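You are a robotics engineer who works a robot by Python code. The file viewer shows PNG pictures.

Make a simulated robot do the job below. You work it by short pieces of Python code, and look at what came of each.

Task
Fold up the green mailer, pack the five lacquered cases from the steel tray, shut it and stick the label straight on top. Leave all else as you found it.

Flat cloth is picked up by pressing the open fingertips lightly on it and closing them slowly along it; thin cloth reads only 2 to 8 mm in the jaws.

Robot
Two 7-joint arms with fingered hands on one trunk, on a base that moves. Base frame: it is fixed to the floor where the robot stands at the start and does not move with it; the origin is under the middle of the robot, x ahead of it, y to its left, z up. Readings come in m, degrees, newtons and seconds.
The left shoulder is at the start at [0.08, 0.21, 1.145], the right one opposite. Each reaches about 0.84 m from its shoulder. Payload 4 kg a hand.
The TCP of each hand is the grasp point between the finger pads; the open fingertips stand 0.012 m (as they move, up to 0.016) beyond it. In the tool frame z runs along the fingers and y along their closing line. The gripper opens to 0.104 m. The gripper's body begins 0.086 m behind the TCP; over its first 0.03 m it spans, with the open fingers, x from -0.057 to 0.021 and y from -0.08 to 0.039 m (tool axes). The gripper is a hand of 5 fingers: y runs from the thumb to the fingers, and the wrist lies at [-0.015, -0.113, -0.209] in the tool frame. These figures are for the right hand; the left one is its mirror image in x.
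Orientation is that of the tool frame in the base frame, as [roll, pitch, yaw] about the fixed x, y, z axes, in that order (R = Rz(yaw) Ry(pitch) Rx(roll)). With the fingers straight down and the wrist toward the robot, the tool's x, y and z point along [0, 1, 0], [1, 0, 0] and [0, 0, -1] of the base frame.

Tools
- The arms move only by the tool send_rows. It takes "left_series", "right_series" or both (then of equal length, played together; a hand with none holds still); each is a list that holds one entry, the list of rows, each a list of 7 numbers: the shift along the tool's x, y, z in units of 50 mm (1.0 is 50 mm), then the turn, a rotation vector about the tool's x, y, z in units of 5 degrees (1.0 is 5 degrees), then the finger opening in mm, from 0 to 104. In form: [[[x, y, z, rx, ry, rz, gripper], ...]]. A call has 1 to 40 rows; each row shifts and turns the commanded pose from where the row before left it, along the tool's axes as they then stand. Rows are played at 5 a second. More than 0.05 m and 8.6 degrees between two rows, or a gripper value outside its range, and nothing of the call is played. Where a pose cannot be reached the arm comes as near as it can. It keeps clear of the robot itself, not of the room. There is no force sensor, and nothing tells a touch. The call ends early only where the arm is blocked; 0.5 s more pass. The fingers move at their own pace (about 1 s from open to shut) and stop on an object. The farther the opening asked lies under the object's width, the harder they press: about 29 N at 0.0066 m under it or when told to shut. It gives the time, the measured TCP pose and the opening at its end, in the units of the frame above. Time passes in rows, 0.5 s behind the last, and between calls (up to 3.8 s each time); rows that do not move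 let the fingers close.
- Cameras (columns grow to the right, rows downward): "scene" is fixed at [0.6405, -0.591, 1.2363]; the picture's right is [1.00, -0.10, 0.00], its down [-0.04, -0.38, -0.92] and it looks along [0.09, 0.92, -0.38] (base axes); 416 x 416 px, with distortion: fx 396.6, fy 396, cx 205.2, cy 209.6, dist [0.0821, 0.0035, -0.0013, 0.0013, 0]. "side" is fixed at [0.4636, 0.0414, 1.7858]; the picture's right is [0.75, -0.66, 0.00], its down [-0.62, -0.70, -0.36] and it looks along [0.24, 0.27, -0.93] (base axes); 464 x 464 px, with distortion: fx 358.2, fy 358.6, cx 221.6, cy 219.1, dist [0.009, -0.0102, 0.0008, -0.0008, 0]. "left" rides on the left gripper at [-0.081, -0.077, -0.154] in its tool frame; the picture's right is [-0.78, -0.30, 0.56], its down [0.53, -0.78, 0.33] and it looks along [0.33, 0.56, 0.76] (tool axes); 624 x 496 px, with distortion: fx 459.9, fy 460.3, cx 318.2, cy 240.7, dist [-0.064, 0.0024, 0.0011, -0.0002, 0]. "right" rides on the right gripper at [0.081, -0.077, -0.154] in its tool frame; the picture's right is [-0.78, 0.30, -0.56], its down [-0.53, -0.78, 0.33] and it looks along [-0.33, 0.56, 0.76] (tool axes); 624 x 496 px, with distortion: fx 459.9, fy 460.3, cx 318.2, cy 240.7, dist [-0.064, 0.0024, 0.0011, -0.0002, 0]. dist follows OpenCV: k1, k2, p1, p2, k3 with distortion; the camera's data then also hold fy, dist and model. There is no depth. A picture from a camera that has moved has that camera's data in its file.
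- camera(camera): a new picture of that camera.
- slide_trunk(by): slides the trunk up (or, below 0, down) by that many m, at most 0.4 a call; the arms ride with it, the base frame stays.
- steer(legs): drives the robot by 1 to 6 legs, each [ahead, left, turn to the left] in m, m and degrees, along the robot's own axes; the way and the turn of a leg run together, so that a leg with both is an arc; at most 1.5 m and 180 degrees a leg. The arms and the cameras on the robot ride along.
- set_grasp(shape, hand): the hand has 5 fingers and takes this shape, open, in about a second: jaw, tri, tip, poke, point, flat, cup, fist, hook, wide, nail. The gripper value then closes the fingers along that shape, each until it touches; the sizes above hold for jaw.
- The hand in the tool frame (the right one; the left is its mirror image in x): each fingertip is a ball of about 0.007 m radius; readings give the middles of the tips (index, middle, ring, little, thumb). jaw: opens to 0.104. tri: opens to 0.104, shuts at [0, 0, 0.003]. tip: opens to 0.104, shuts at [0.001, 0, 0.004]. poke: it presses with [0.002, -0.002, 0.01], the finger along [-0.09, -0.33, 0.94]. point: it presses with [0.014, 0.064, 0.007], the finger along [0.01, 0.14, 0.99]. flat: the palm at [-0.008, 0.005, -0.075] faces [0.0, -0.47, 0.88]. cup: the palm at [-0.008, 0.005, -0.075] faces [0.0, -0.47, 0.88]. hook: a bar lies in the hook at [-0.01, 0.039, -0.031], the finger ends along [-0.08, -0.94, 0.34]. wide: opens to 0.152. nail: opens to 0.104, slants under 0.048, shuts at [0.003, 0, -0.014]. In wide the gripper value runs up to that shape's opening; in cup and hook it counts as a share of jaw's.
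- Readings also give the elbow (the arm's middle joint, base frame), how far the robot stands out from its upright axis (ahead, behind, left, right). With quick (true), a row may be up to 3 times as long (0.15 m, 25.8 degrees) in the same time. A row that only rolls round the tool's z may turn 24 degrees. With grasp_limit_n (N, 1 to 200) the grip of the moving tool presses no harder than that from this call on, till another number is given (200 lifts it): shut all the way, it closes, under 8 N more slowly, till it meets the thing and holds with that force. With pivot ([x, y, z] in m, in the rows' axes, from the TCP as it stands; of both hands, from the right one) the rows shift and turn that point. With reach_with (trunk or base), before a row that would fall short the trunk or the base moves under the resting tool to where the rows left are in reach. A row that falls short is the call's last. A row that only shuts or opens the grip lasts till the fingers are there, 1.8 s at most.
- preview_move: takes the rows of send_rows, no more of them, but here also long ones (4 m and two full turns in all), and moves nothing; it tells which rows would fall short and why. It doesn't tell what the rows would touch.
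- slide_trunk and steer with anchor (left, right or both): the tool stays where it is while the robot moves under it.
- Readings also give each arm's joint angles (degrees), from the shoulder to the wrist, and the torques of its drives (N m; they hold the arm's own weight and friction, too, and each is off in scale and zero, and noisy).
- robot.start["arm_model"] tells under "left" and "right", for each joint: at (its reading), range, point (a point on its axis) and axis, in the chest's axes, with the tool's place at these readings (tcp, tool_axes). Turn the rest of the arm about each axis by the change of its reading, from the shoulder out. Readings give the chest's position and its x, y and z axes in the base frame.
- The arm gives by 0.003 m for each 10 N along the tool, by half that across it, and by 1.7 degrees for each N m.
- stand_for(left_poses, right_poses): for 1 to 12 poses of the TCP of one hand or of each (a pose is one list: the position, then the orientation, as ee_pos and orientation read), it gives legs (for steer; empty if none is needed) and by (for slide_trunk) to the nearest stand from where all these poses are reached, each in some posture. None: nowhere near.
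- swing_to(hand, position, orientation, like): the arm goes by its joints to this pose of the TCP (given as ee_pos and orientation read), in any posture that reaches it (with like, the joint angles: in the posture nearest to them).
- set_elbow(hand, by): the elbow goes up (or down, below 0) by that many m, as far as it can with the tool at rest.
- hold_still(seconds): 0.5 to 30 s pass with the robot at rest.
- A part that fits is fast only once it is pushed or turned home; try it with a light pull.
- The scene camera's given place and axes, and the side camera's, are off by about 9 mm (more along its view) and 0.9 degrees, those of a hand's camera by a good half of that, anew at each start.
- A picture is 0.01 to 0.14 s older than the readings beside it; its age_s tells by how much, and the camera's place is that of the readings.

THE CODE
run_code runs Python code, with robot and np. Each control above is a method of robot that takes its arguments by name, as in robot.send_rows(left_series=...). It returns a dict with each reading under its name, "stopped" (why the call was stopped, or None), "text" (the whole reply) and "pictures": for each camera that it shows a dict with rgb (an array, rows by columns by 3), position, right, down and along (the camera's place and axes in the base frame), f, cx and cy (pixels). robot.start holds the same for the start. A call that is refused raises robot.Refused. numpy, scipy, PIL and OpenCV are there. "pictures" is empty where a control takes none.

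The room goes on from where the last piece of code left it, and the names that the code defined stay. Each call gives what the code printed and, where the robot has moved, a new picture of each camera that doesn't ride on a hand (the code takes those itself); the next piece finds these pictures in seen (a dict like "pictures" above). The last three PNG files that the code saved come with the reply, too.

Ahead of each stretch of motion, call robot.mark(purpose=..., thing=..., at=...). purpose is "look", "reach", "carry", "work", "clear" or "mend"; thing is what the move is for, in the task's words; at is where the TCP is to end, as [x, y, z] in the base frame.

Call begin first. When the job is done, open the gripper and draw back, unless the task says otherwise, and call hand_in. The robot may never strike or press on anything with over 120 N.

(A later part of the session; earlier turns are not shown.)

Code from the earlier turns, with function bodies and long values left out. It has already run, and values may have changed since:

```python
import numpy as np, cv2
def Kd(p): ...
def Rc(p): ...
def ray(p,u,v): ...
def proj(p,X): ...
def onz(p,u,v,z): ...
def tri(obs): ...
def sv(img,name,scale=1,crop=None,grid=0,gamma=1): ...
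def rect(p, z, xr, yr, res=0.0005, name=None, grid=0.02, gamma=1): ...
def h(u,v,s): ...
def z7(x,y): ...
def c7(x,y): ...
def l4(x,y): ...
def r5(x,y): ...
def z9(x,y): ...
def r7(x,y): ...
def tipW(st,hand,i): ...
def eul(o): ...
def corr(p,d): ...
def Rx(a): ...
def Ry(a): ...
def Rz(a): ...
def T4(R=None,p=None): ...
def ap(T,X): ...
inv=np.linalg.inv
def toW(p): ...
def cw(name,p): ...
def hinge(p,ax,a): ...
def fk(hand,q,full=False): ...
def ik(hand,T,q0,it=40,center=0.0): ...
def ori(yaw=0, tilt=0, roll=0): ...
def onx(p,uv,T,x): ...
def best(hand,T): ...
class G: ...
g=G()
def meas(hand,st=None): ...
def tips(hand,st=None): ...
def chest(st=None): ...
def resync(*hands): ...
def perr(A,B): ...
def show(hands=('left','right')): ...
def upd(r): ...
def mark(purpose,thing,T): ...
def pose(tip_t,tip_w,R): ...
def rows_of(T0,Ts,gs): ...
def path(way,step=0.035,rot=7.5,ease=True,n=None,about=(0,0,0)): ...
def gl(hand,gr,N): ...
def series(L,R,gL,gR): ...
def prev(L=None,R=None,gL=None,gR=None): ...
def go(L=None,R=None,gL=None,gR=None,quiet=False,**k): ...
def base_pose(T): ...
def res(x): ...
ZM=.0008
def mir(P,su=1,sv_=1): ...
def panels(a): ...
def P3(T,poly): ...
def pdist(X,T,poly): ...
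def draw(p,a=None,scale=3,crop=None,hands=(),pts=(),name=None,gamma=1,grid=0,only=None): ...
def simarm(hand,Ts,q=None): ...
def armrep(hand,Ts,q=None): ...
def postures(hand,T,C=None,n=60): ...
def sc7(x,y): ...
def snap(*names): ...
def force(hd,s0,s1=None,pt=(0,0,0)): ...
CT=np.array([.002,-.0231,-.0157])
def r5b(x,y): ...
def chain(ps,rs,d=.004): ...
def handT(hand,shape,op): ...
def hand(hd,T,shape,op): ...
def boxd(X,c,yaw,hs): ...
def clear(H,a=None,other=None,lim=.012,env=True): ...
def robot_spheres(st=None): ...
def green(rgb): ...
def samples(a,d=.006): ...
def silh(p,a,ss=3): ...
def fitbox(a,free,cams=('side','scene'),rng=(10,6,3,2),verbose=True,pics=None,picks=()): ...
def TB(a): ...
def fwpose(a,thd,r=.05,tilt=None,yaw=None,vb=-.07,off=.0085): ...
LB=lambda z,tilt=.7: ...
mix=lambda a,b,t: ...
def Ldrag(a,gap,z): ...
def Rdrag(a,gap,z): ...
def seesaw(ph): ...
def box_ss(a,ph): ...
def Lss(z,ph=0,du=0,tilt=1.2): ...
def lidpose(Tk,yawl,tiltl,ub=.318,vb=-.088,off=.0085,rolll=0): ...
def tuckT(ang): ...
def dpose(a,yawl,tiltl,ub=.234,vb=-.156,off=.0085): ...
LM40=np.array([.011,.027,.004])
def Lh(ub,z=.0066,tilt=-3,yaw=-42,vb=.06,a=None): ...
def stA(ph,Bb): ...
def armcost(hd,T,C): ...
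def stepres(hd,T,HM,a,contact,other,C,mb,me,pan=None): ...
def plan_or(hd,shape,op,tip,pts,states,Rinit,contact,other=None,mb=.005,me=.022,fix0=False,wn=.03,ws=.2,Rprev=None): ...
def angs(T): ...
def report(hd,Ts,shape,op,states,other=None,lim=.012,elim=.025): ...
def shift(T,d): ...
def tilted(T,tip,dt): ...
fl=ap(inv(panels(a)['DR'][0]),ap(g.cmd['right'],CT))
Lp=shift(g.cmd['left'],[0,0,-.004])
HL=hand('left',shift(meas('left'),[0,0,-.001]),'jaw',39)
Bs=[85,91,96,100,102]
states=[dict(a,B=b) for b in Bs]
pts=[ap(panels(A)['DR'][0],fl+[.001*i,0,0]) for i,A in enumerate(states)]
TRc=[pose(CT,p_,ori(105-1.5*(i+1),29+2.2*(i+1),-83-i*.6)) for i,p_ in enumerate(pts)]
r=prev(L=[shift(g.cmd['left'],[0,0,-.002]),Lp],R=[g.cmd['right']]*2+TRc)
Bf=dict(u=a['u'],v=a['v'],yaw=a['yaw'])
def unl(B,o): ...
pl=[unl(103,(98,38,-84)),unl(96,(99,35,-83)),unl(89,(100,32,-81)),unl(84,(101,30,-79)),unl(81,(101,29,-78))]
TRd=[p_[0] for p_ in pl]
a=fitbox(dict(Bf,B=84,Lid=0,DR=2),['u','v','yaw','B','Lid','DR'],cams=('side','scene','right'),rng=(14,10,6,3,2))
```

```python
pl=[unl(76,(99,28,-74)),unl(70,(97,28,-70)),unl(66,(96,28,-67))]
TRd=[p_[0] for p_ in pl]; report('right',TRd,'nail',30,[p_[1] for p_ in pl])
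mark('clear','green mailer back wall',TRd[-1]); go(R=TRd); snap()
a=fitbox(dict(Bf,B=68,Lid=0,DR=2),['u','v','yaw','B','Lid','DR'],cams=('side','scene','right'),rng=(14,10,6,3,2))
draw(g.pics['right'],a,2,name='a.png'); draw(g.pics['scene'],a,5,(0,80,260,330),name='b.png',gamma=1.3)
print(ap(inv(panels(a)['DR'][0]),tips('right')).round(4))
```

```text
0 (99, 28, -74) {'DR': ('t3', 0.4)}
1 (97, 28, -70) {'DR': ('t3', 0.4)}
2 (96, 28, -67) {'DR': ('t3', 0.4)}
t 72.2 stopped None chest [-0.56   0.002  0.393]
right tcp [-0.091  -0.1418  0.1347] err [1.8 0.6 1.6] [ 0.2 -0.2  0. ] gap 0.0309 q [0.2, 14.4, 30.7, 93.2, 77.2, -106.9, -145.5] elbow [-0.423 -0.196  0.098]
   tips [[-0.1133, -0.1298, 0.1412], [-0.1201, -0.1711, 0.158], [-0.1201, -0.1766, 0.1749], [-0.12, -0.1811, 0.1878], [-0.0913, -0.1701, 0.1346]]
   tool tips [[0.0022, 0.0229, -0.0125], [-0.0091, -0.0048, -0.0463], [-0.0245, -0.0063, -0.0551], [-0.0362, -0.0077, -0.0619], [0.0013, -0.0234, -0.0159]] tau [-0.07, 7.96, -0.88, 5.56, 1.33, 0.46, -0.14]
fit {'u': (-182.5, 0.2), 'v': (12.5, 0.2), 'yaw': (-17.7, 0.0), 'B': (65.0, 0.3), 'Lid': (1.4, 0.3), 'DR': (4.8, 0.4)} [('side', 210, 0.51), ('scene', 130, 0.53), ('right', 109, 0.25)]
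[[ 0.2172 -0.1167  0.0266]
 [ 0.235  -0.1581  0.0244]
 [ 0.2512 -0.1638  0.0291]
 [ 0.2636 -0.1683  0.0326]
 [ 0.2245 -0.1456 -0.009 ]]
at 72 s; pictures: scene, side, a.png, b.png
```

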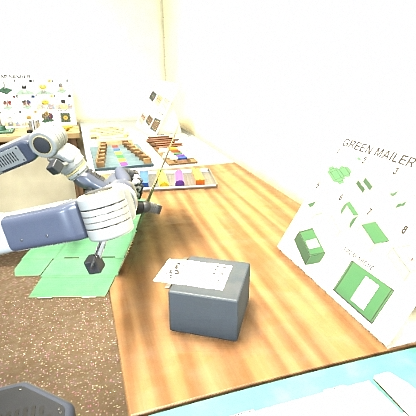

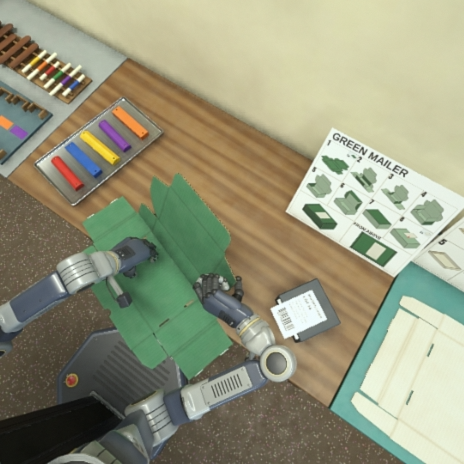

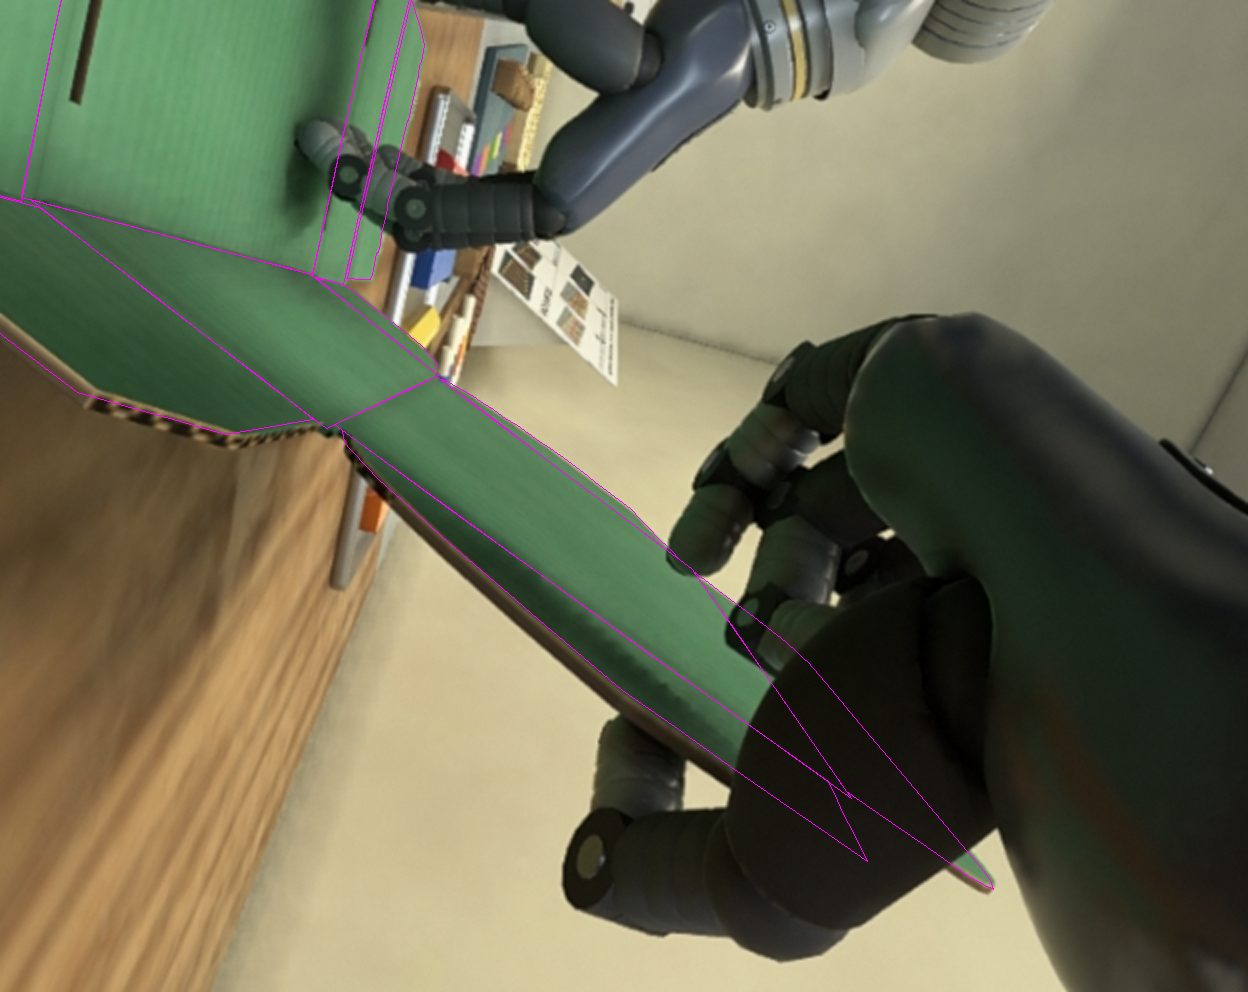

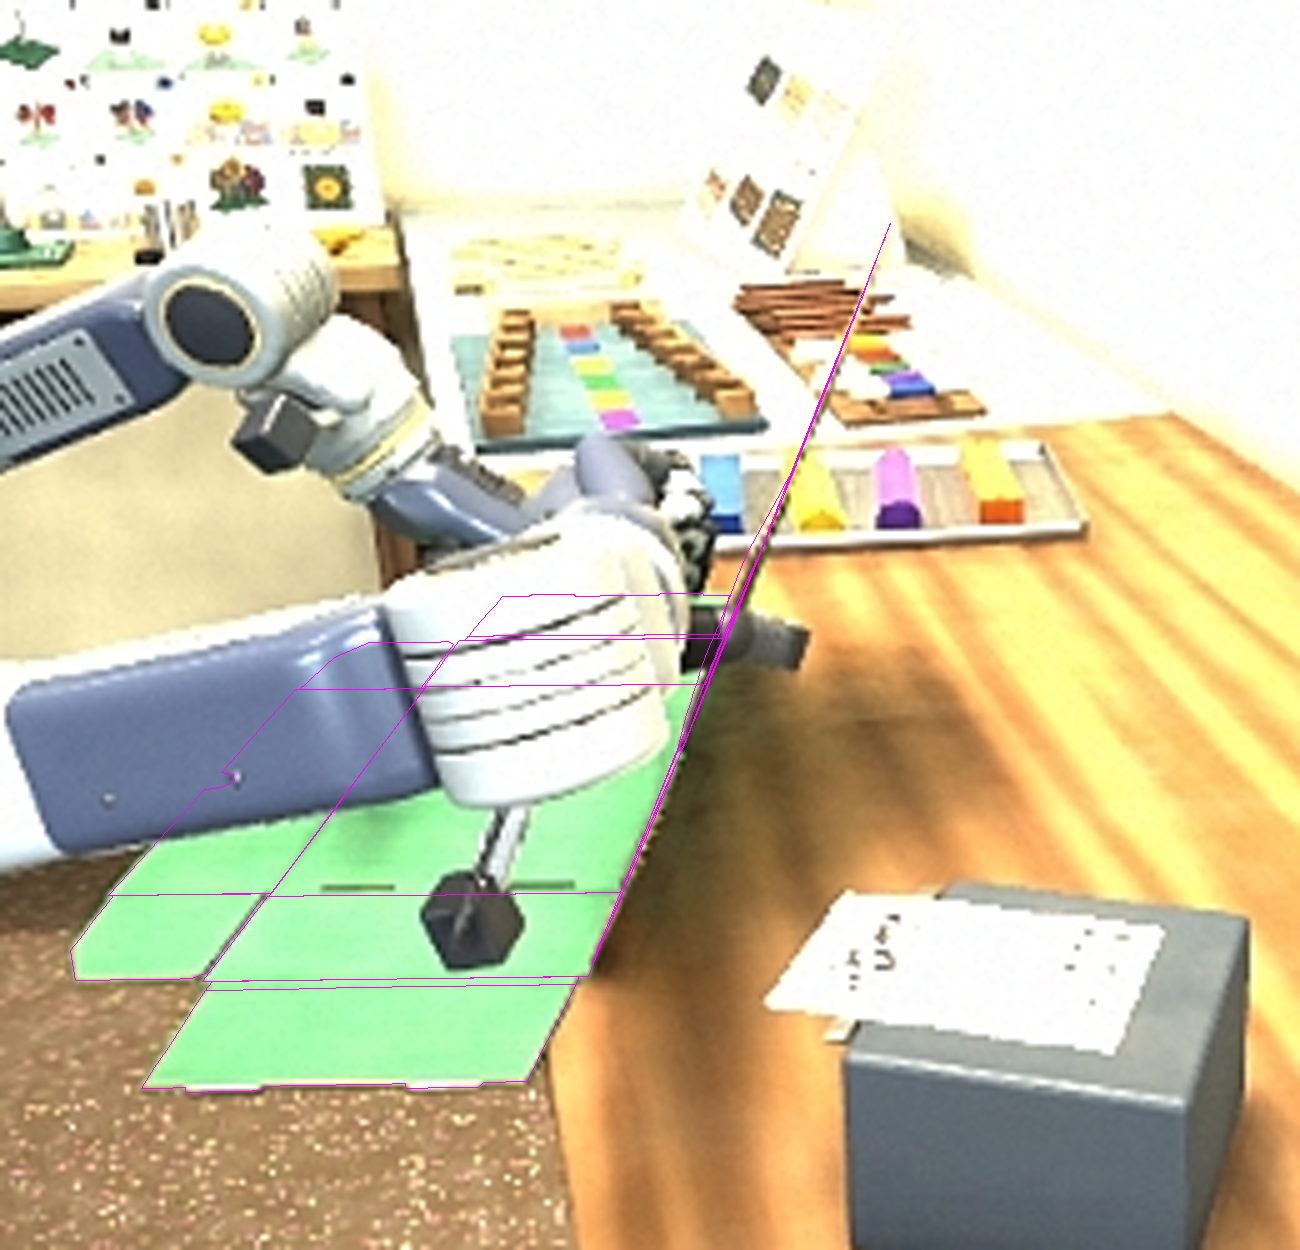

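```python
def unl2(B,o,vb=-.148,off=.0085): 
    A=dict(Bf,B=B,Lid=0,DR=2); return pose(CT,ap(panels(A)['DR'][0],[.222,vb,ZM-off]),ori(*o)),A
pl=[unl2(60,(92,28,-61)),unl2(54,(88,28,-55),-.150),unl2(52,(85,27,-50),-.165),unl2(54,(80,23,-43),-.19),unl2(60,(74,18,-35),-.215),unl2(68,(68,14,-27),-.232)]
TRd=path([g.cmd['right']]+[p_[0] for p_ in pl],about=CT)
print(len(TRd))
for B_ in (45,54): report('right',TRd,'nail',30,[dict(Bf,B=B_)]*len(TRd))
```

```text
10
0 (94, 28, -65) {}
1 (91, 28, -60) {'DR': ('t2', 10.8)}
2 (88, 28, -55) {'DR': ('t2', -0.5)}
3 (85, 27, -49) {'DR': ('t3', 2.4)}
4 (82, 24, -45) {}
5 (78, 22, -41) {}
6 (75, 19, -37) {}
7 (72, 17, -32) {}
8 (69, 15, -29) {}
9 (68, 14, -27) {}
0 (94, 28, -65) {'DR': ('t2', -2.3)}
1 (91, 28, -60) {'DR': ('t3', -8.4)}
2 (88, 28, -55) {'DR': ('t3', -0.8)}
3 (85, 27, -49) {'DR': ('t3', 3.7)}
4 (82, 24, -45) {'DR': ('i3', 6.1)}
5 (78, 22, -41) {'DR': ('i3', 8.6)}
6 (75, 19, -37) {}
7 (72, 17, -32) {}
8 (69, 15, -29) {}
9 (68, 14, -27) {}
at 72 s; pictures: none, as the robot has not moved
```

```python
mark('clear','green mailer back wall',TRd[-1])
go(L=[g.cmd['left']]*6+[shift(g.cmd['left'],[0,0,.002]),shift(g.cmd['left'],[0,0,.005])],R=TRd); snap()
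best=None
for B_ in (35,45,55):
    a=fitbox(dict(Bf,B=B_,Lid=0,DR=2),['u','v','yaw','B','Lid','DR'],cams=('side','scene'),rng=(14,10,6,3,2))
draw(g.pics['side'],a,5,(50,130,320,400),name='a.png'); draw(g.pics['scene'],a,5,(0,80,260,330),name='b.png',gamma=1.3)
```

```text
t 75.5 stopped None chest [-0.559  0.004  0.394]
left tcp [-0.1713  0.0538  0.0152] err [ 0.2 -0.8  3.8] [-0.2 -0.6 -0.2] gap 0.0399 q [26.5, -1.8, -56.9, 113.9, -13.5, -80.2, 19.6] elbow [-0.506  0.219  0.095]
   tips [[-0.1447, 0.0434, 0.0099], [-0.1434, 0.0606, 0.0114], [-0.1394, 0.0759, 0.0138], [-0.1347, 0.0914, 0.0261], [-0.1992, 0.0575, 0.0139]]
   tool tips [[-0.0061, 0.0281, 0.0041], [0.011, 0.0266, 0.0027], [0.0268, 0.0281, 0.0002], [0.0428, 0.0299, -0.0122], [-0.0006, -0.0281, 0.0025]] tau [-0.01, 0.19, 0.25, 2.81, -0.18, -0.46, -0.11]
right tcp [-0.1102 -0.2271  0.1294] err [ 0.2 -0.9  1.4] [-0.1  0.2  0.4] gap 0.0301 q [3.3, 16.9, 30.7, 111.5, 49.4, -107.2, -91.5] elbow [-0.41  -0.203  0.101]
   tips [[-0.1124, -0.2055, 0.1441], [-0.1269, -0.2374, 0.1726], [-0.1189, -0.2444, 0.1869], [-0.1129, -0.2499, 0.1977], [-0.1246, -0.2493, 0.1358]]
   tool tips [[0.0022, 0.0229, -0.0125], [-0.0091, -0.0048, -0.0463], [-0.0245, -0.0063, -0.0551], [-0.0362, -0.0077, -0.0619], [0.0018, -0.0233, -0.014]] tau [0.36, 7.93, -0.77, 4.65, 0.94, 0.62, -0.13]
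fit {'u': (-183.0, 0.2), 'v': (13.1, 0.2), 'yaw': (-17.7, 0.0), 'B': (39.9, 0.3), 'Lid': (-1.2, 0.5), 'DR': (-0.4, 1.4)} [('side', 244, 0.96), ('scene', 188, 0.67)]
fit {'u': (-183.0, 0.2), 'v': (13.2, 0.2), 'yaw': (-17.7, 0.0), 'B': (39.9, 0.3), 'Lid': (-1.2, 0.5), 'DR': (-1.3, 2.0)} [('side', 242, 0.95), ('scene', 191, 0.56)]
fit {'u': (-183.1, 0.2), 'v': (13.1, 0.2), 'yaw': (-17.7, 0.0), 'B': (39.8, 0.3), 'Lid': (-1.1, 0.5), 'DR': (-0.3, 1.4)} [('side', 243, 0.99), ('scene', 190, 0.57)]
at 75 s; pictures: scene, side, a.png, b.png
```

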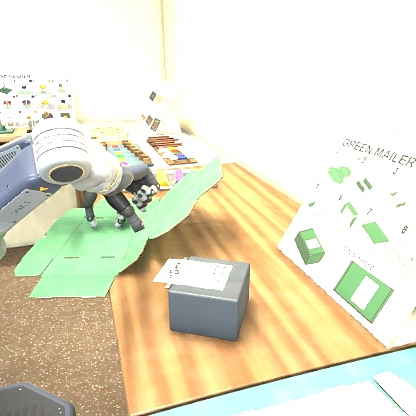

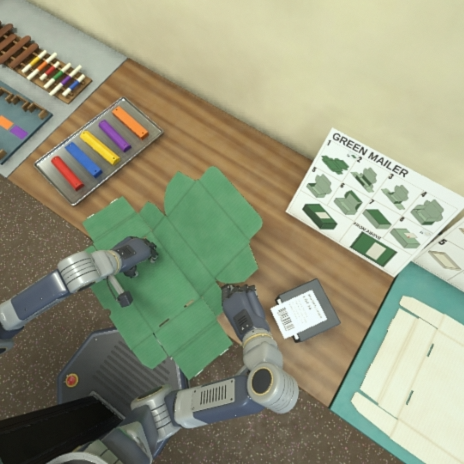

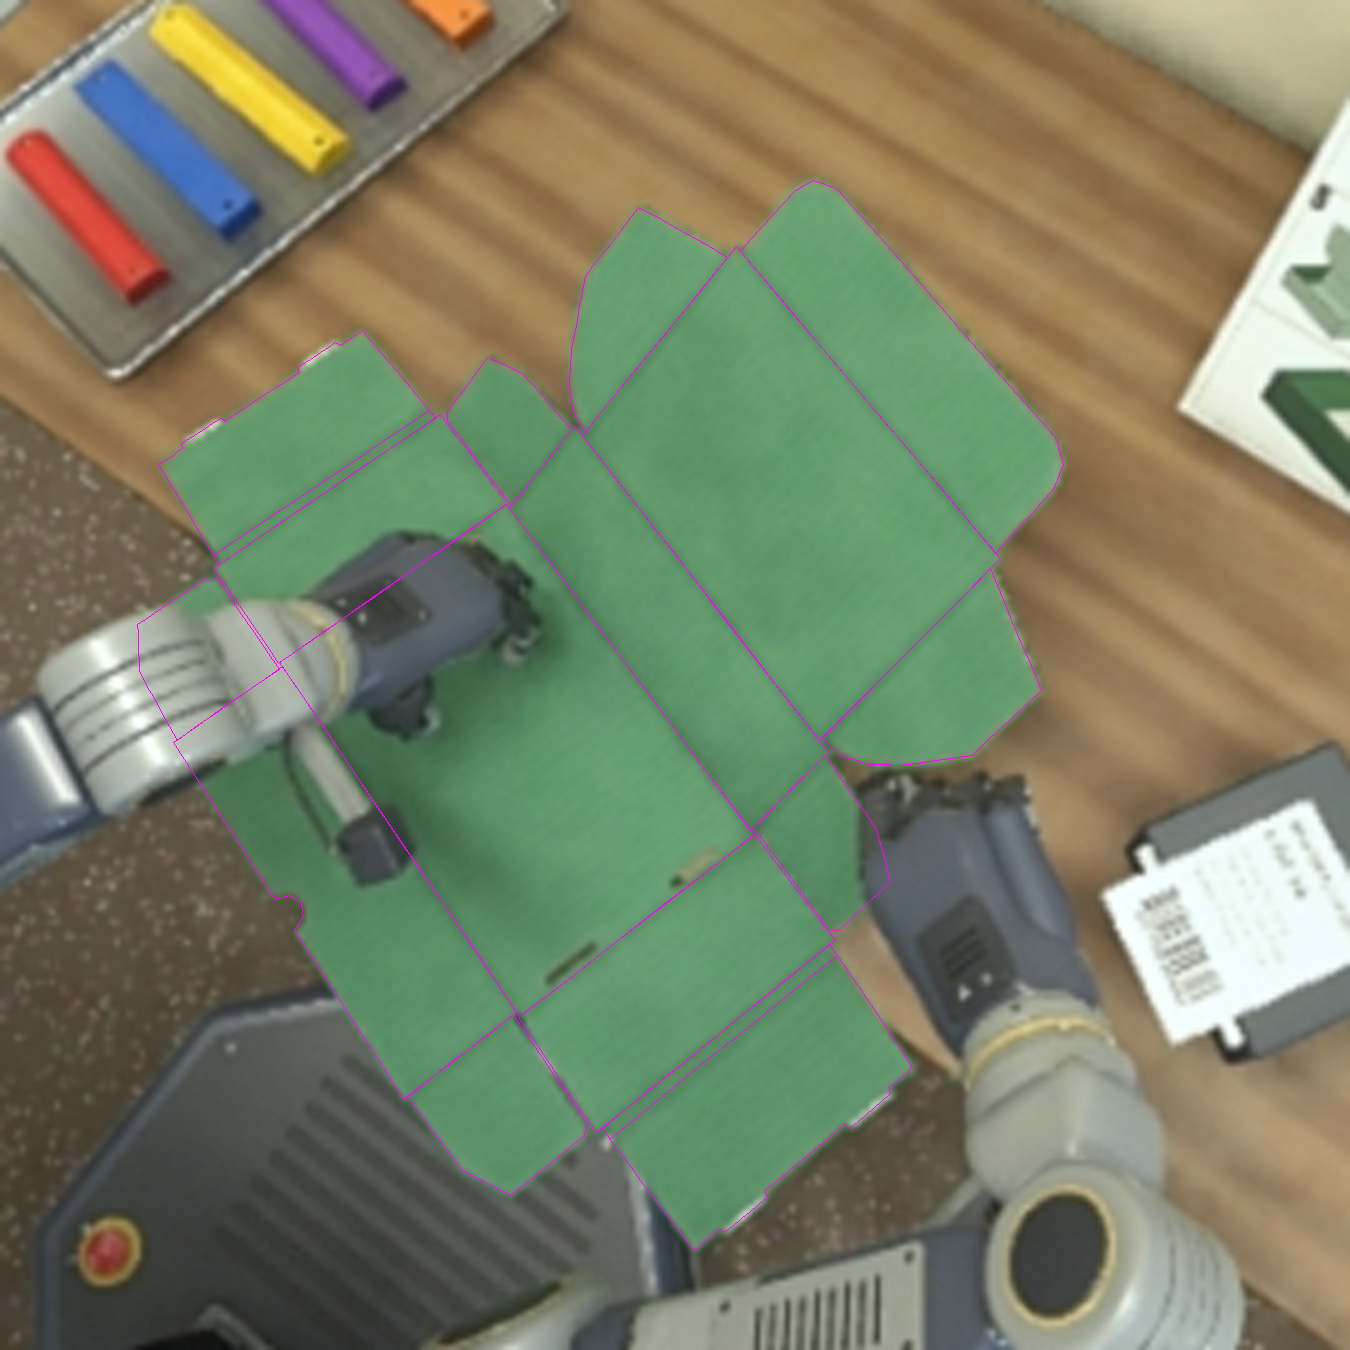

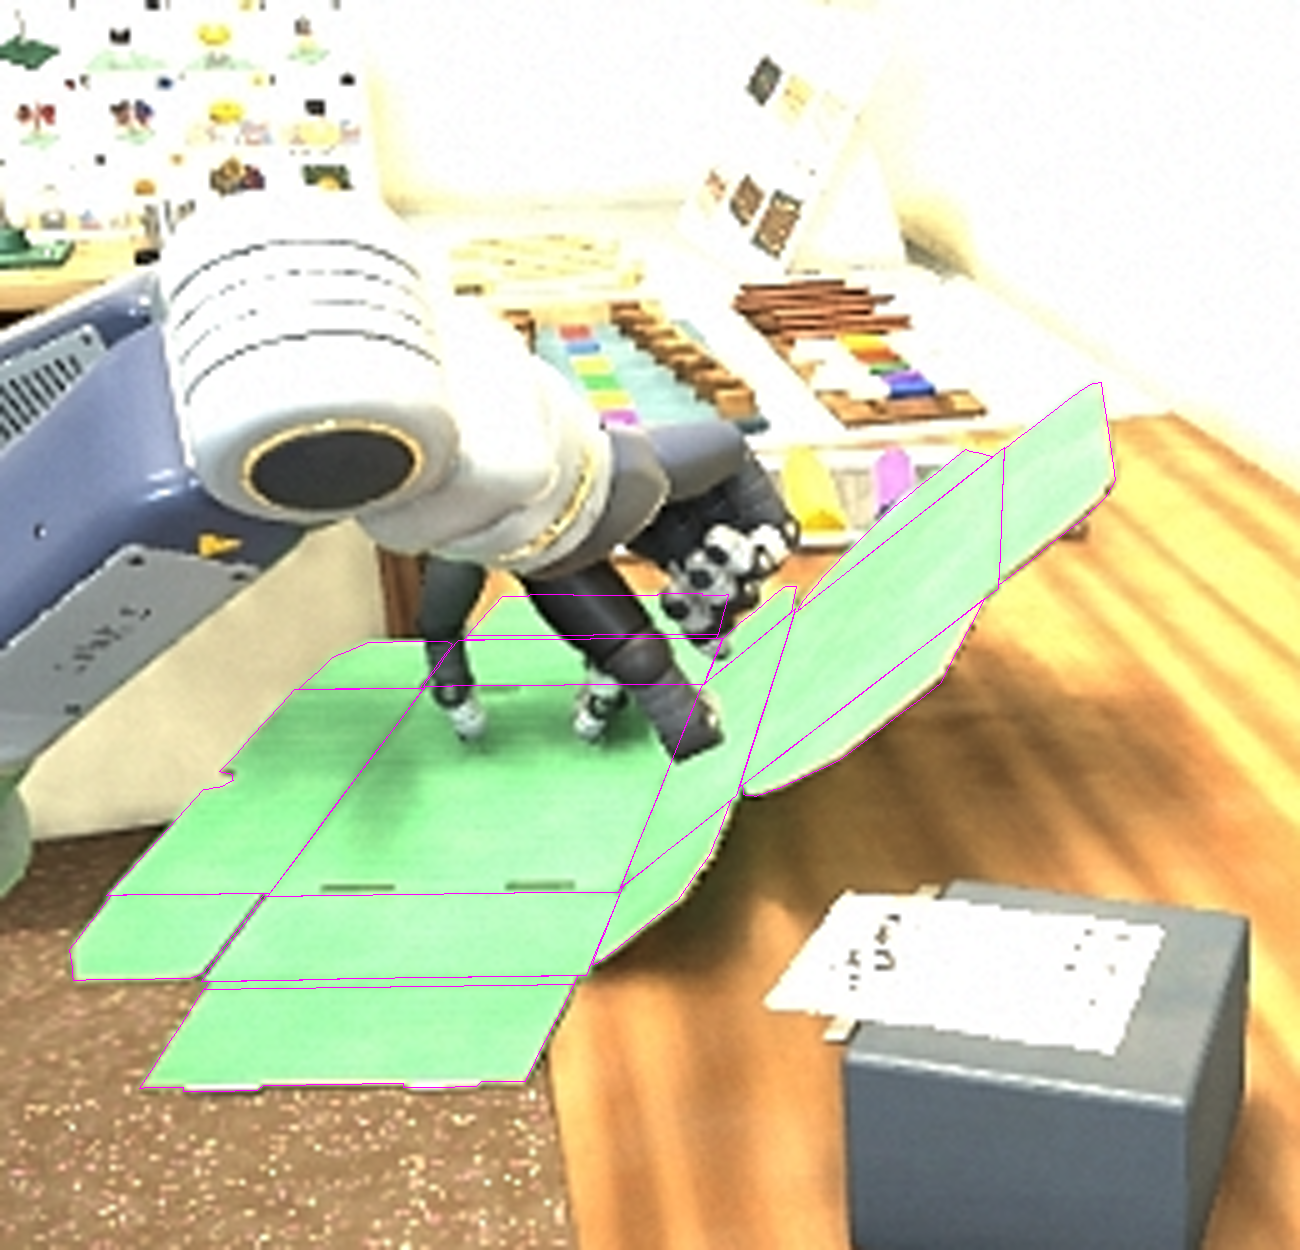

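```python
a=dict(a,DR=0); Bf=dict(u=a['u'],v=a['v'],yaw=a['yaw'])
def rot_about(a,pb,d):
    T=TB(a); c=ap(T,[*pb,0]); T2=hinge(c,[0,0,1],d)@T; return dict(a,u=T2[0,3],v=T2[1,3],yaw=a['yaw']+d)
tgt=rot_about(a,(.045,.115),17.7); print(tgt)
RM50=np.array([-.011,.032,.004])
def Rcorner(A,ub,z=.0125,vb=-.092): return pose(RM50,ap(TB(A),[ub,vb,z]),ori(12+.3*A['yaw'],-3))
for ub in (.070,.074,.078): print(ub,clear(hand('right',Rcorner(a,ub),'jaw',50),a,env=False),clear(hand('right',Rcorner(tgt,ub),'jaw',50),tgt,env=False))
Lflap=lambda A,z:TB(A)@pose(LM40,[.045,.236,z],ori(-30,-3))
Lhov=Lflap(tgt,.035)
TL=path([g.cmd['left'],shift(g.cmd['left'],[-.005,.008,.025]),shift(Lhov,[-.03,-.07,.02]),Lhov],n=11)
TR1=path([g.cmd['right'],Rcorner(a,.045,.085,-.135),Rcorner(a,.06,.035),Rcorner(a,.068)],n=11,about=RM50)
n=max(len(TL),len(TR1)); TL+=[TL[-1]]*(n-len(TL)); TR1+=[TR1[-1]]*(n-len(TR1))
report('left',TL,'jaw',40,[a]*n); report('right',TR1,'jaw',50,[a]*n,[hand('left',T,'jaw',40) for T in TL])
print(clear(hand('right',g.cmd['right'],'jaw',104),a,lim=.03),clear(hand('left',Lhov,'jaw',40),tgt,lim=.03))
armrep('left',TL); armrep('right',TR1); r=prev(L=TL,R=TR1)
```

```text
{'u': np.float64(-0.15022907780872466), 'v': np.float64(-0.006043295849394691), 'yaw': -0.03491900680294435, 'B': 39.82464828365514, 'Lid': -1.1441782488329277, 'DR': 0}
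0.07 {'base': ('i3', 3.9), 'B': ('r3', 2.4), 'eBR': ('r3', 5.8), 'OR': ('t3', 10.7)} {'base': ('i3', 3.9), 'B': ('m2', 4.2), 'eBR': ('r3', 6.6), 'OR': ('r3', 11.1)}
0.074 {'base': ('i3', 3.9), 'B': ('r3', -0.2), 'eBR': ('r3', 4.0), 'OR': ('t3', 10.7)} {'base': ('i3', 3.9), 'B': ('m2', 1.6), 'eBR': ('r3', 4.5), 'OR': ('r3', 11.4)}
0.078 {'base': ('i3', 3.9), 'B': ('r3', -2.7), 'eBR': ('l3', 1.8), 'OR': ('t3', 10.7)} {'base': ('i3', 3.9), 'B': ('m2', -0.9), 'eBR': ('r3', 2.6)}
0 (-9, -3, 0) {'base': ('i3', 7.5)}
1 (-9, -3, 0) {}
2 (-13, -3, 0) {}
3 (-18, -3, 0) {}
4 (-22, -3, 0) {}
5 (-27, -3, 0) {}
6 (-30, -3, 0) {}
7 (-30, -3, 0) {}
8 (-30, -3, 0) {}
9 (-30, -3, 0) {}
10 (-30, -3, 0) {}
11 (-30, -3, 0) {}
12 (-30, -3, 0) {}
0 (65, 14, -26) {}
1 (60, 14, -23) {}
2 (53, 13, -19) {}
3 (46, 11, -15) {}
4 (39, 10, -12) {}
5 (33, 8, -9) {}
6 (26, 5, -6) {}
7 (19, 2, -4) {}
8 (12, -1, -1) {}
9 (7, -3, 0) {}
10 (7, -3, 0) {}
11 (7, -3, 0) {}
12 (7, -3, 0) {'base': ('i3', 4.0), 'B': ('r3', 3.7), 'eBR': ('r3', 6.8), 'OR': ('t3', 10.7), 'table': ('i3', 5.0)}
{} {'IL': ('i3', 26.5), 'table': ('i3', 27.5)}
left rows 13 maxerr 0.0 minmargin 21.5 q end [ 49.  10. -34. 110.  29. -91. -36.] elbow [-0.47  0.25  0.1 ] min elbow z 0.094
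right rows 13 maxerr 0.0 minmargin 7.5 q end [-35.  -5.   9. 118. -10. -81.  18.] elbow [-0.52 -0.23  0.1 ] min elbow z 0.094
preview: every row is in reach
left fingertips at the last pose, as now bent (base frame): [[0.485, 0.532, 0.856], [0.49, 0.548, 0.857], [0.495, 0.563, 0.86], [0.502, 0.578, 0.872], [0.434, 0.554, 0.86]]
right fingertips at the last pose, as now bent (base frame): [[0.512, 0.231, 0.852], [0.492, 0.212, 0.887], [0.495, 0.196, 0.895], [0.498, 0.185, 0.902], [0.468, 0.215, 0.855]]
at 75 s; pictures: scene, side
```

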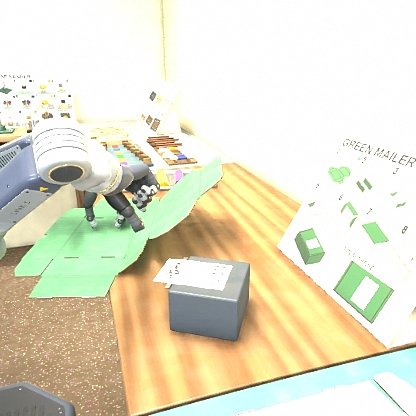

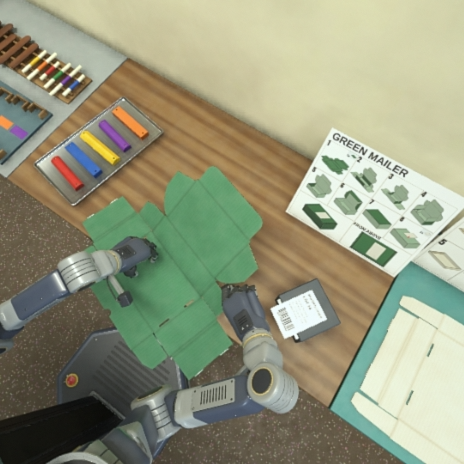

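```python
push=[Rcorner(rot_about(a,(.045,.115),d),.074+.002*d/17.7) for d in (0.3,2,5,8,11,13.3,14.3)]
mark('mend','green mailer',push[-1])
upd(robot.set_grasp(shape='jaw',hand='right')); g.grip['right']=104
go(L=TL,R=TR1+push,gR=50); snap()
a=fitbox(rot_about(a,(.045,.115),14.3),['u','v','yaw','B','Lid'],cams=('side','scene'),rng=(14,10,6,3,2))
draw(g.pics['side'],a,4,(50,130,320,400),name='a.png')
```

```text
t 81.4 stopped None chest [-0.558  0.003  0.393]
left tcp [-0.1347  0.2346  0.0411] err [-1.   0.8  0.7] [-0.   0.1 -0.1] gap 0.0393 q [47.4, 9.7, -32.0, 110.4, 28.3, -92.1, -36.7] elbow [-0.466  0.247  0.098]
   tips [[-0.1145, 0.2152, 0.0359], [-0.1063, 0.2308, 0.0369], [-0.097, 0.2437, 0.0393], [-0.0868, 0.2563, 0.0516], [-0.1594, 0.2482, 0.0401]]
   tool tips [[-0.0066, 0.0275, 0.0037], [0.011, 0.0266, 0.0027], [0.0268, 0.0281, 0.0002], [0.0428, 0.0299, -0.0122], [-0.0006, -0.0281, 0.0025]] tau [-0.18, 5.13, 0.72, 5.35, 0.48, 0.6, 0.04]
right tcp [-0.1192 -0.0936  0.019 ] err [1.  1.2 0.8] [ 0.  -0.1  0.3] gap 0.0494 q [-19.4, 5.5, 3.0, 108.8, -3.1, -80.2, 4.5] elbow [-0.476 -0.205  0.094]
   tips [[-0.0888, -0.0818, 0.0133], [-0.0861, -0.0975, 0.0132], [-0.0825, -0.1143, 0.0173], [-0.0764, -0.1288, 0.0295], [-0.1519, -0.1004, 0.0173]]
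   tool tips [[0.0056, 0.0324, 0.0041], [-0.0103, 0.032, 0.0042], [-0.0275, 0.032, 0.0001], [-0.0429, 0.0345, -0.0123], [-0.0003, -0.0333, 0.0034]] tau [0.99, 6.6, -0.31, 5.82, -0.04, 0.85, -0.25]
fit {'u': (-158.7, 0.2), 'v': (-6.7, 0.2), 'yaw': (-5.3, 0.0), 'B': (28.7, 0.6), 'Lid': (-1.5, 0.9)} [('side', 257, 1.0), ('scene', 70, 0.95)]
at 81 s; pictures: scene, side, a.png
```

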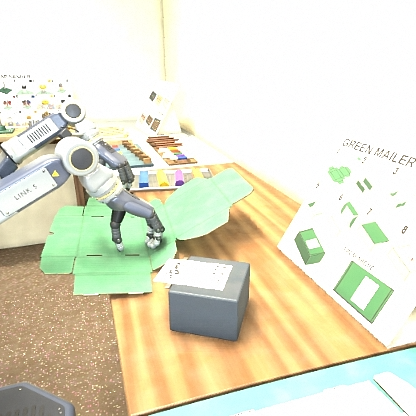

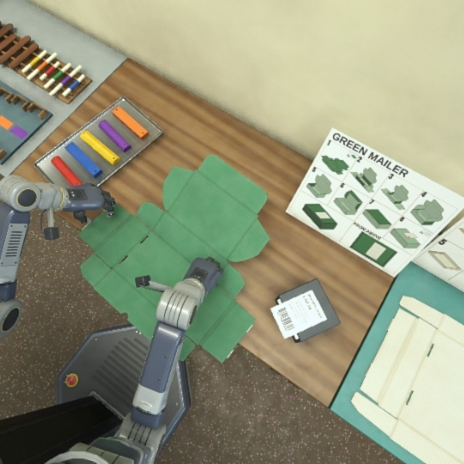

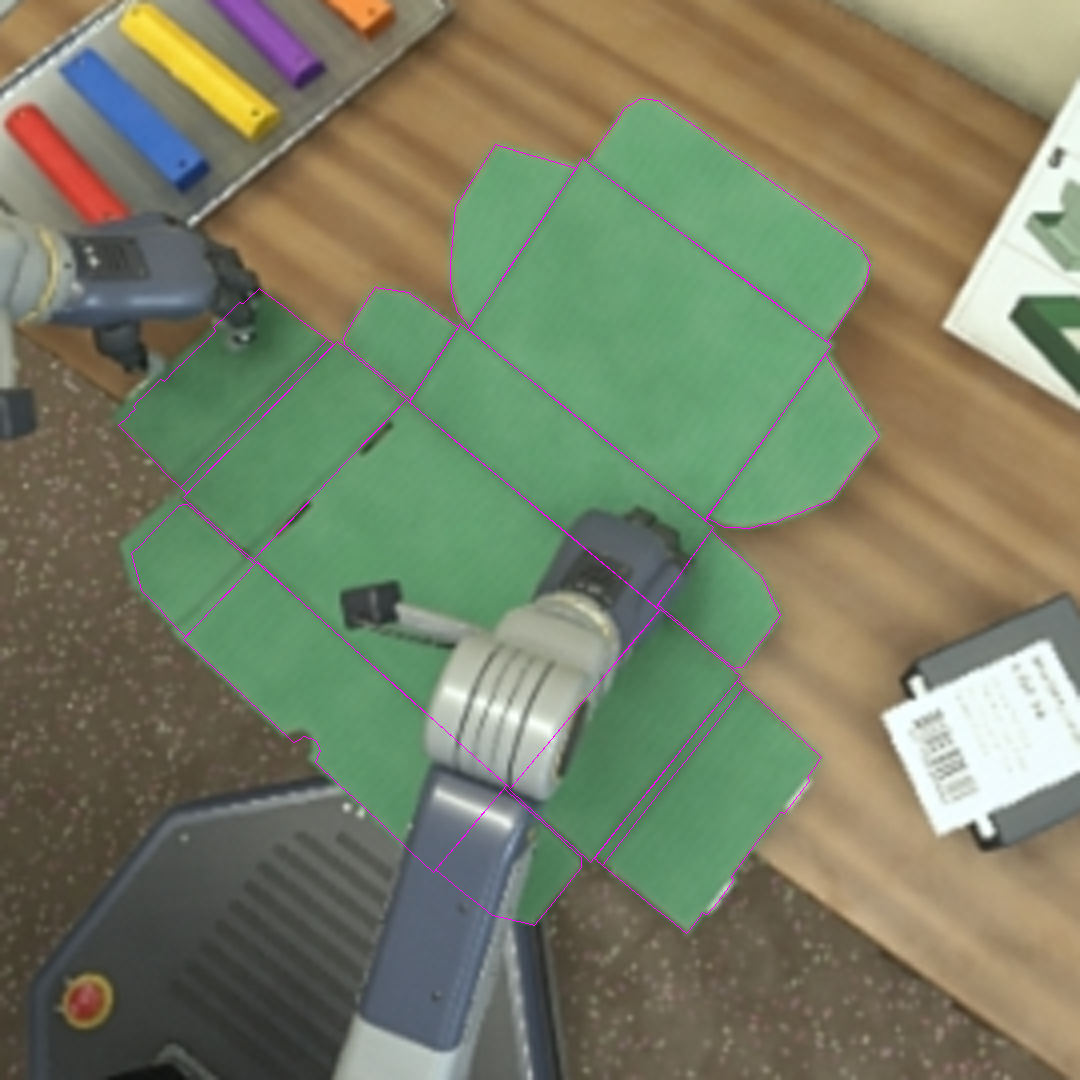

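```python
a=fitbox(dict(a,pitch=7,z=.009,B=36),['u','v','yaw','z','pitch','roll','B','Lid'],cams=('side','scene','left','right'),rng=(8,6,3,2))
draw(g.pics['scene'],a,5,(20,100,280,330),name='b.png',gamma=1.3); draw(g.pics['right'],a,2,name='a.png')
print(clear(hand('right',meas('right'),'jaw',50),a,env=False),clear(hand('left',meas('left'),'jaw',40),a,env=False,lim=.03))
```

```text
fit {'u': (-158.7, 0.1), 'v': (-6.4, 0.2), 'yaw': (-5.3, 0.0), 'z': (11.4, 0.2), 'pitch': (6.0, 0.1), 'roll': (0.2, 0.1), 'B': (32.4, 0.7), 'Lid': (0.4, 0.9)} [('side', 262, 0.53), ('scene', 155, 0.93), ('left', 59, 0.85), ('right', 14, 0.37)]
{'base': ('t3', -0.4), 'B': ('m3', -2.2), 'eBR': ('l3', 7.4)} {'IL': ('t3', 15.9)}
at 81 s; pictures: b.png, a.png
```

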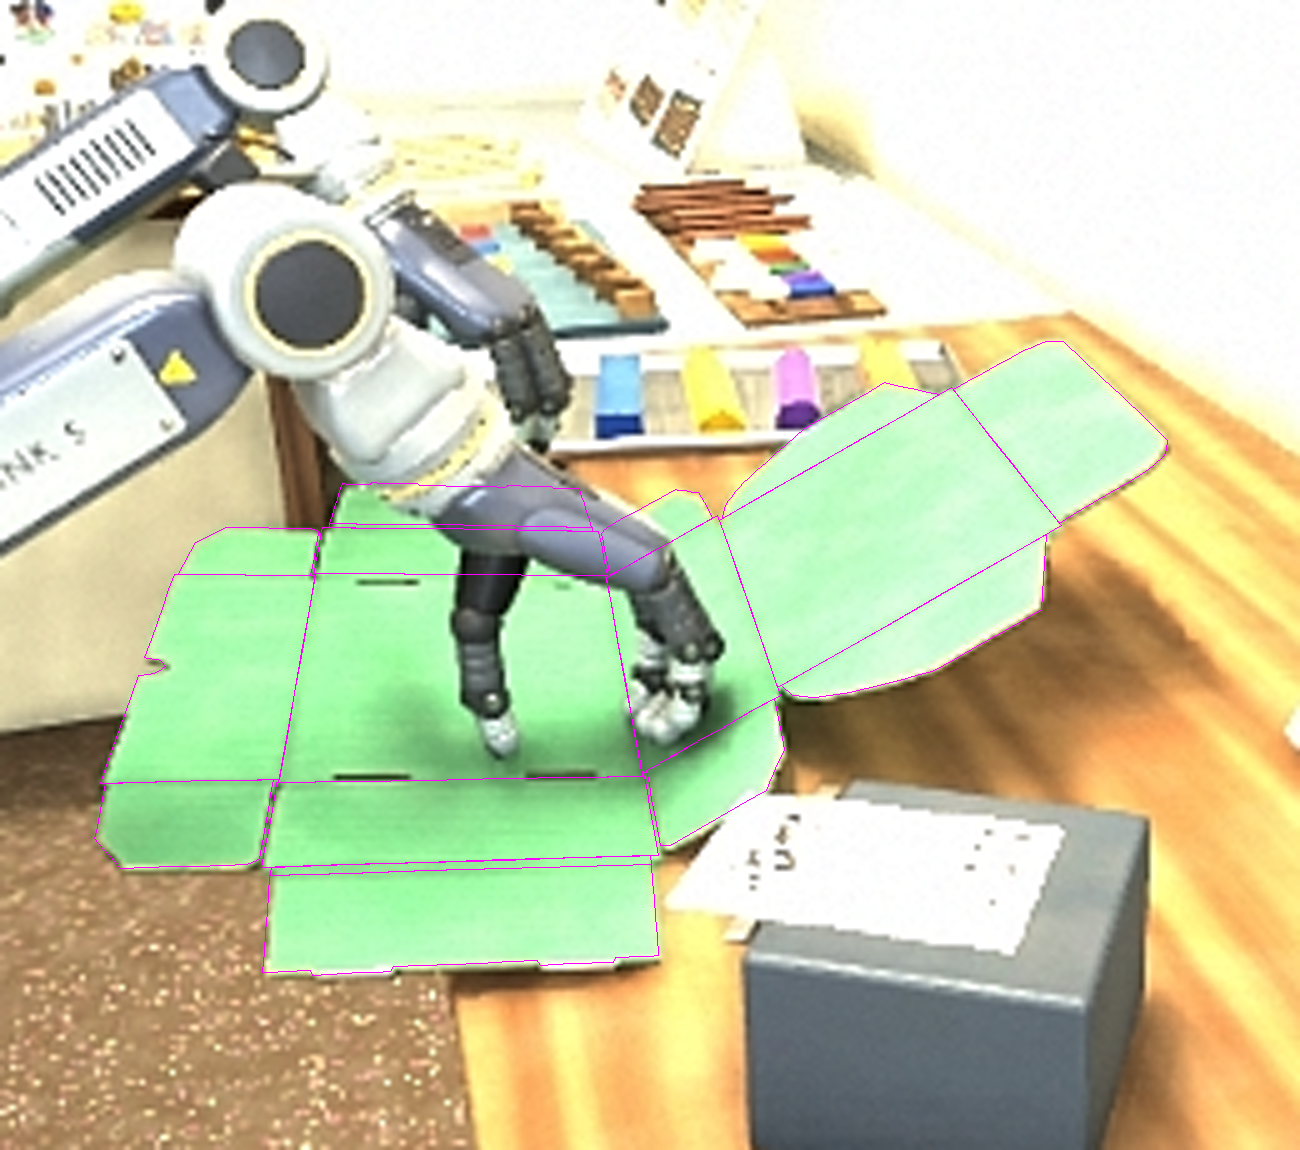

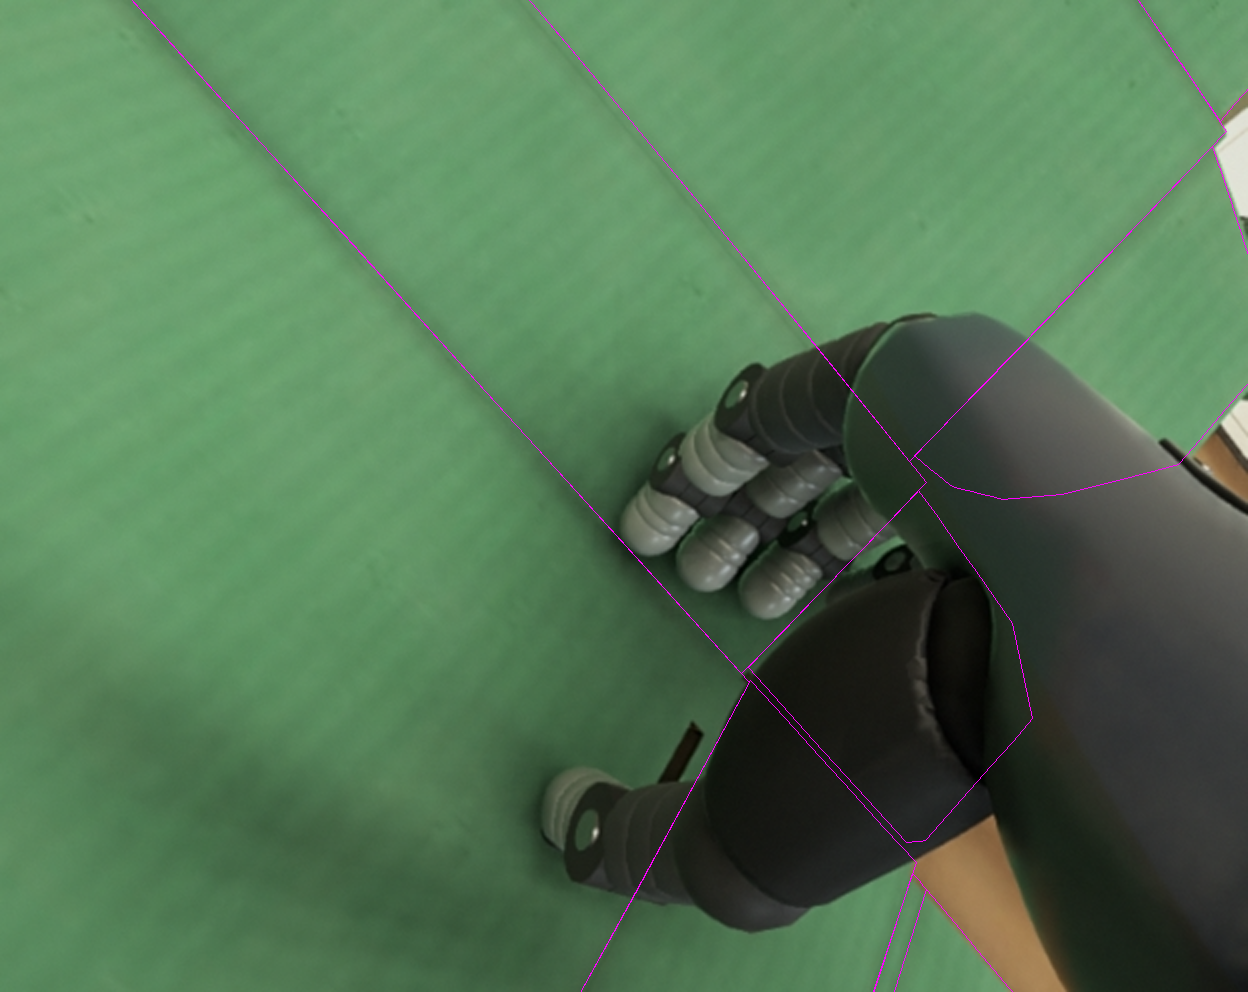

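```python
push=[shift(g.cmd['right'],[d,-.0,0]) for d in (.004,.010,.015,.017)]
mark('mend','green mailer',push[-1]); go(R=push,quiet=True); snap()
a=fitbox(dict(a,u=-.151,yaw=-1),['u','v','yaw','z','pitch','B','Lid'],cams=('side','scene','left'),rng=(10,6,3,2))
```

```text
fit {'u': (-149.4, 0.1), 'v': (-12.2, 0.2), 'yaw': (-1.2, 0.0), 'z': (11.7, 0.3), 'pitch': (5.3, 0.2), 'B': (28.6, 0.8), 'Lid': (2.0, 1.0)} [('side', 271, 0.51), ('scene', 115, 0.99), ('left', 61, 0.96)]
at 83 s; pictures: scene, side
```

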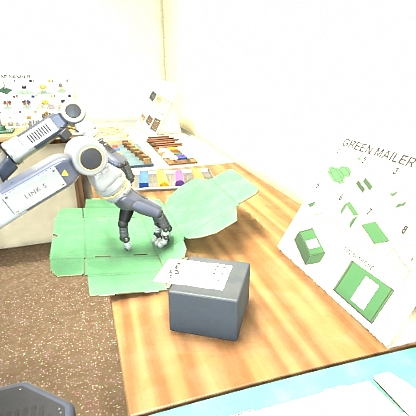

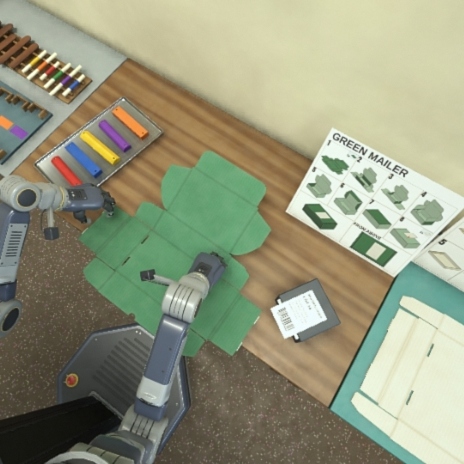

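```python
Bf=dict(u=a['u'],v=a['v'],yaw=a['yaw'])
TL=[g.cmd['left']]+path([g.cmd['left'],Lflap(Bf,.02),Lflap(Bf,.008)],n=5)+[Lflap(Bf,.004),Lflap(Bf,.002)]
RM70=np.array([-.011,.042,.004])
Rtop=pose(RM70,[.10,.025,.225],ori(15,12))
TRr=path([g.cmd['right'],shift(g.cmd['right'],[-.012,.004,.018]),pose(RM70,[-.02,-.04,.14],ori(13,4)),Rtop],n=12,about=RM70)
report('right',TRr,'jaw',70,[dict(Bf,B=42)]*len(TRr)); armrep('right',TRr); r=prev(L=TL,R=TRr)
if 'short' not in r['text']:
    mark('reach','green mailer lid',Rtop); go(L=TL,R=TRr,gR=[50,50,70]); snap()
    a=fitbox(dict(Bf,B=36),['u','v','yaw','B','Lid'],cams=('side','scene','right'),rng=(14,10,6,3,2))
    draw(g.pics['scene'],a,5,(20,60,280,330),name='b.png',gamma=1.3)
```

```text
0 (11, -3, 0) {'B': ('r3', 2.8), 'eBR': ('l3', 11.8)}
1 (11, -2, 0) {}
2 (12, -1, 0) {}
3 (12, 1, 0) {}
4 (13, 3, 0) {}
5 (13, 4, 0) {}
6 (13, 6, 0) {}
7 (14, 7, 0) {}
8 (14, 9, 0) {}
9 (15, 10, 0) {}
10 (15, 11, 0) {}
11 (15, 12, 0) {}
right rows 12 maxerr 0.0 minmargin 21.3 q end [-24.  51.  -1.  81.  -7. -83.   7.] elbow [-0.28 -0.12  0.19] min elbow z 0.093
preview: every row is in reach
left fingertips at the last pose, as now bent (base frame): [[0.491, 0.526, 0.823], [0.497, 0.543, 0.824], [0.503, 0.557, 0.827], [0.51, 0.572, 0.839], [0.441, 0.549, 0.827]]
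right fingertips at the last pose, as now bent (base frame): [[0.719, 0.405, 1.045], [0.727, 0.39, 1.045], [0.734, 0.376, 1.049], [0.742, 0.363, 1.061], [0.666, 0.37, 1.032]]
t 85.4 stopped None chest [-0.559  0.003  0.393]
left tcp [-0.1271  0.2274  0.0145] err [0.9 0.1 7.1] [-0.4 -1.2 -0.1] gap 0.0396 q [46.9, 7.1, -32.2, 106.7, 27.8, -86.1, -40.6] elbow [-0.474  0.232  0.092]
   tips [[-0.1084, 0.2093, 0.0103], [-0.0982, 0.2225, 0.0095], [-0.0892, 0.2357, 0.0136], [-0.0791, 0.2482, 0.026], [-0.1515, 0.2415, 0.0129]]
   tool tips [[-0.0058, 0.0255, 0.0034], [0.0108, 0.0274, 0.0042], [0.0268, 0.0281, 0.0002], [0.0428, 0.0299, -0.0122], [-0.0006, -0.0281, 0.0025]] tau [0.04, 0.8, 0.19, 0.55, -1.1, -0.75, -0.19]
right tcp [0.0574 0.024  0.2206] err [ 0.7 -0.8  0.4] [-0.   0.1 -0. ] gap 0.0691 q [-25.4, 50.7, 1.4, 81.1, -7.8, -83.2, 6.3] elbow [-0.282 -0.116  0.189]
   tips [[0.0968, 0.0402, 0.2262], [0.1009, 0.0243, 0.2261], [0.104, 0.0087, 0.2296], [0.1071, -0.0078, 0.2416], [0.0173, 0.0135, 0.209]]
   tool tips [[0.0055, 0.0425, 0.0032], [-0.0109, 0.0423, 0.0033], [-0.0268, 0.0421, -0.0003], [-0.0435, 0.0433, -0.0123], [0.0002, -0.0429, 0.0028]] tau [0.25, 15.1, -0.69, 5.56, -0.22, 1.23, -0.15]
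fit {'u': (-149.8, 0.1), 'v': (-12.3, 0.2), 'yaw': (-1.2, 0.0), 'B': (32.9, 0.5), 'Lid': (-1.1, 0.7)} [('side', 194, 1.02), ('scene', 205, 0.52), ('right', 48, 0.77)]
at 85 s; pictures: scene, side, b.png
```

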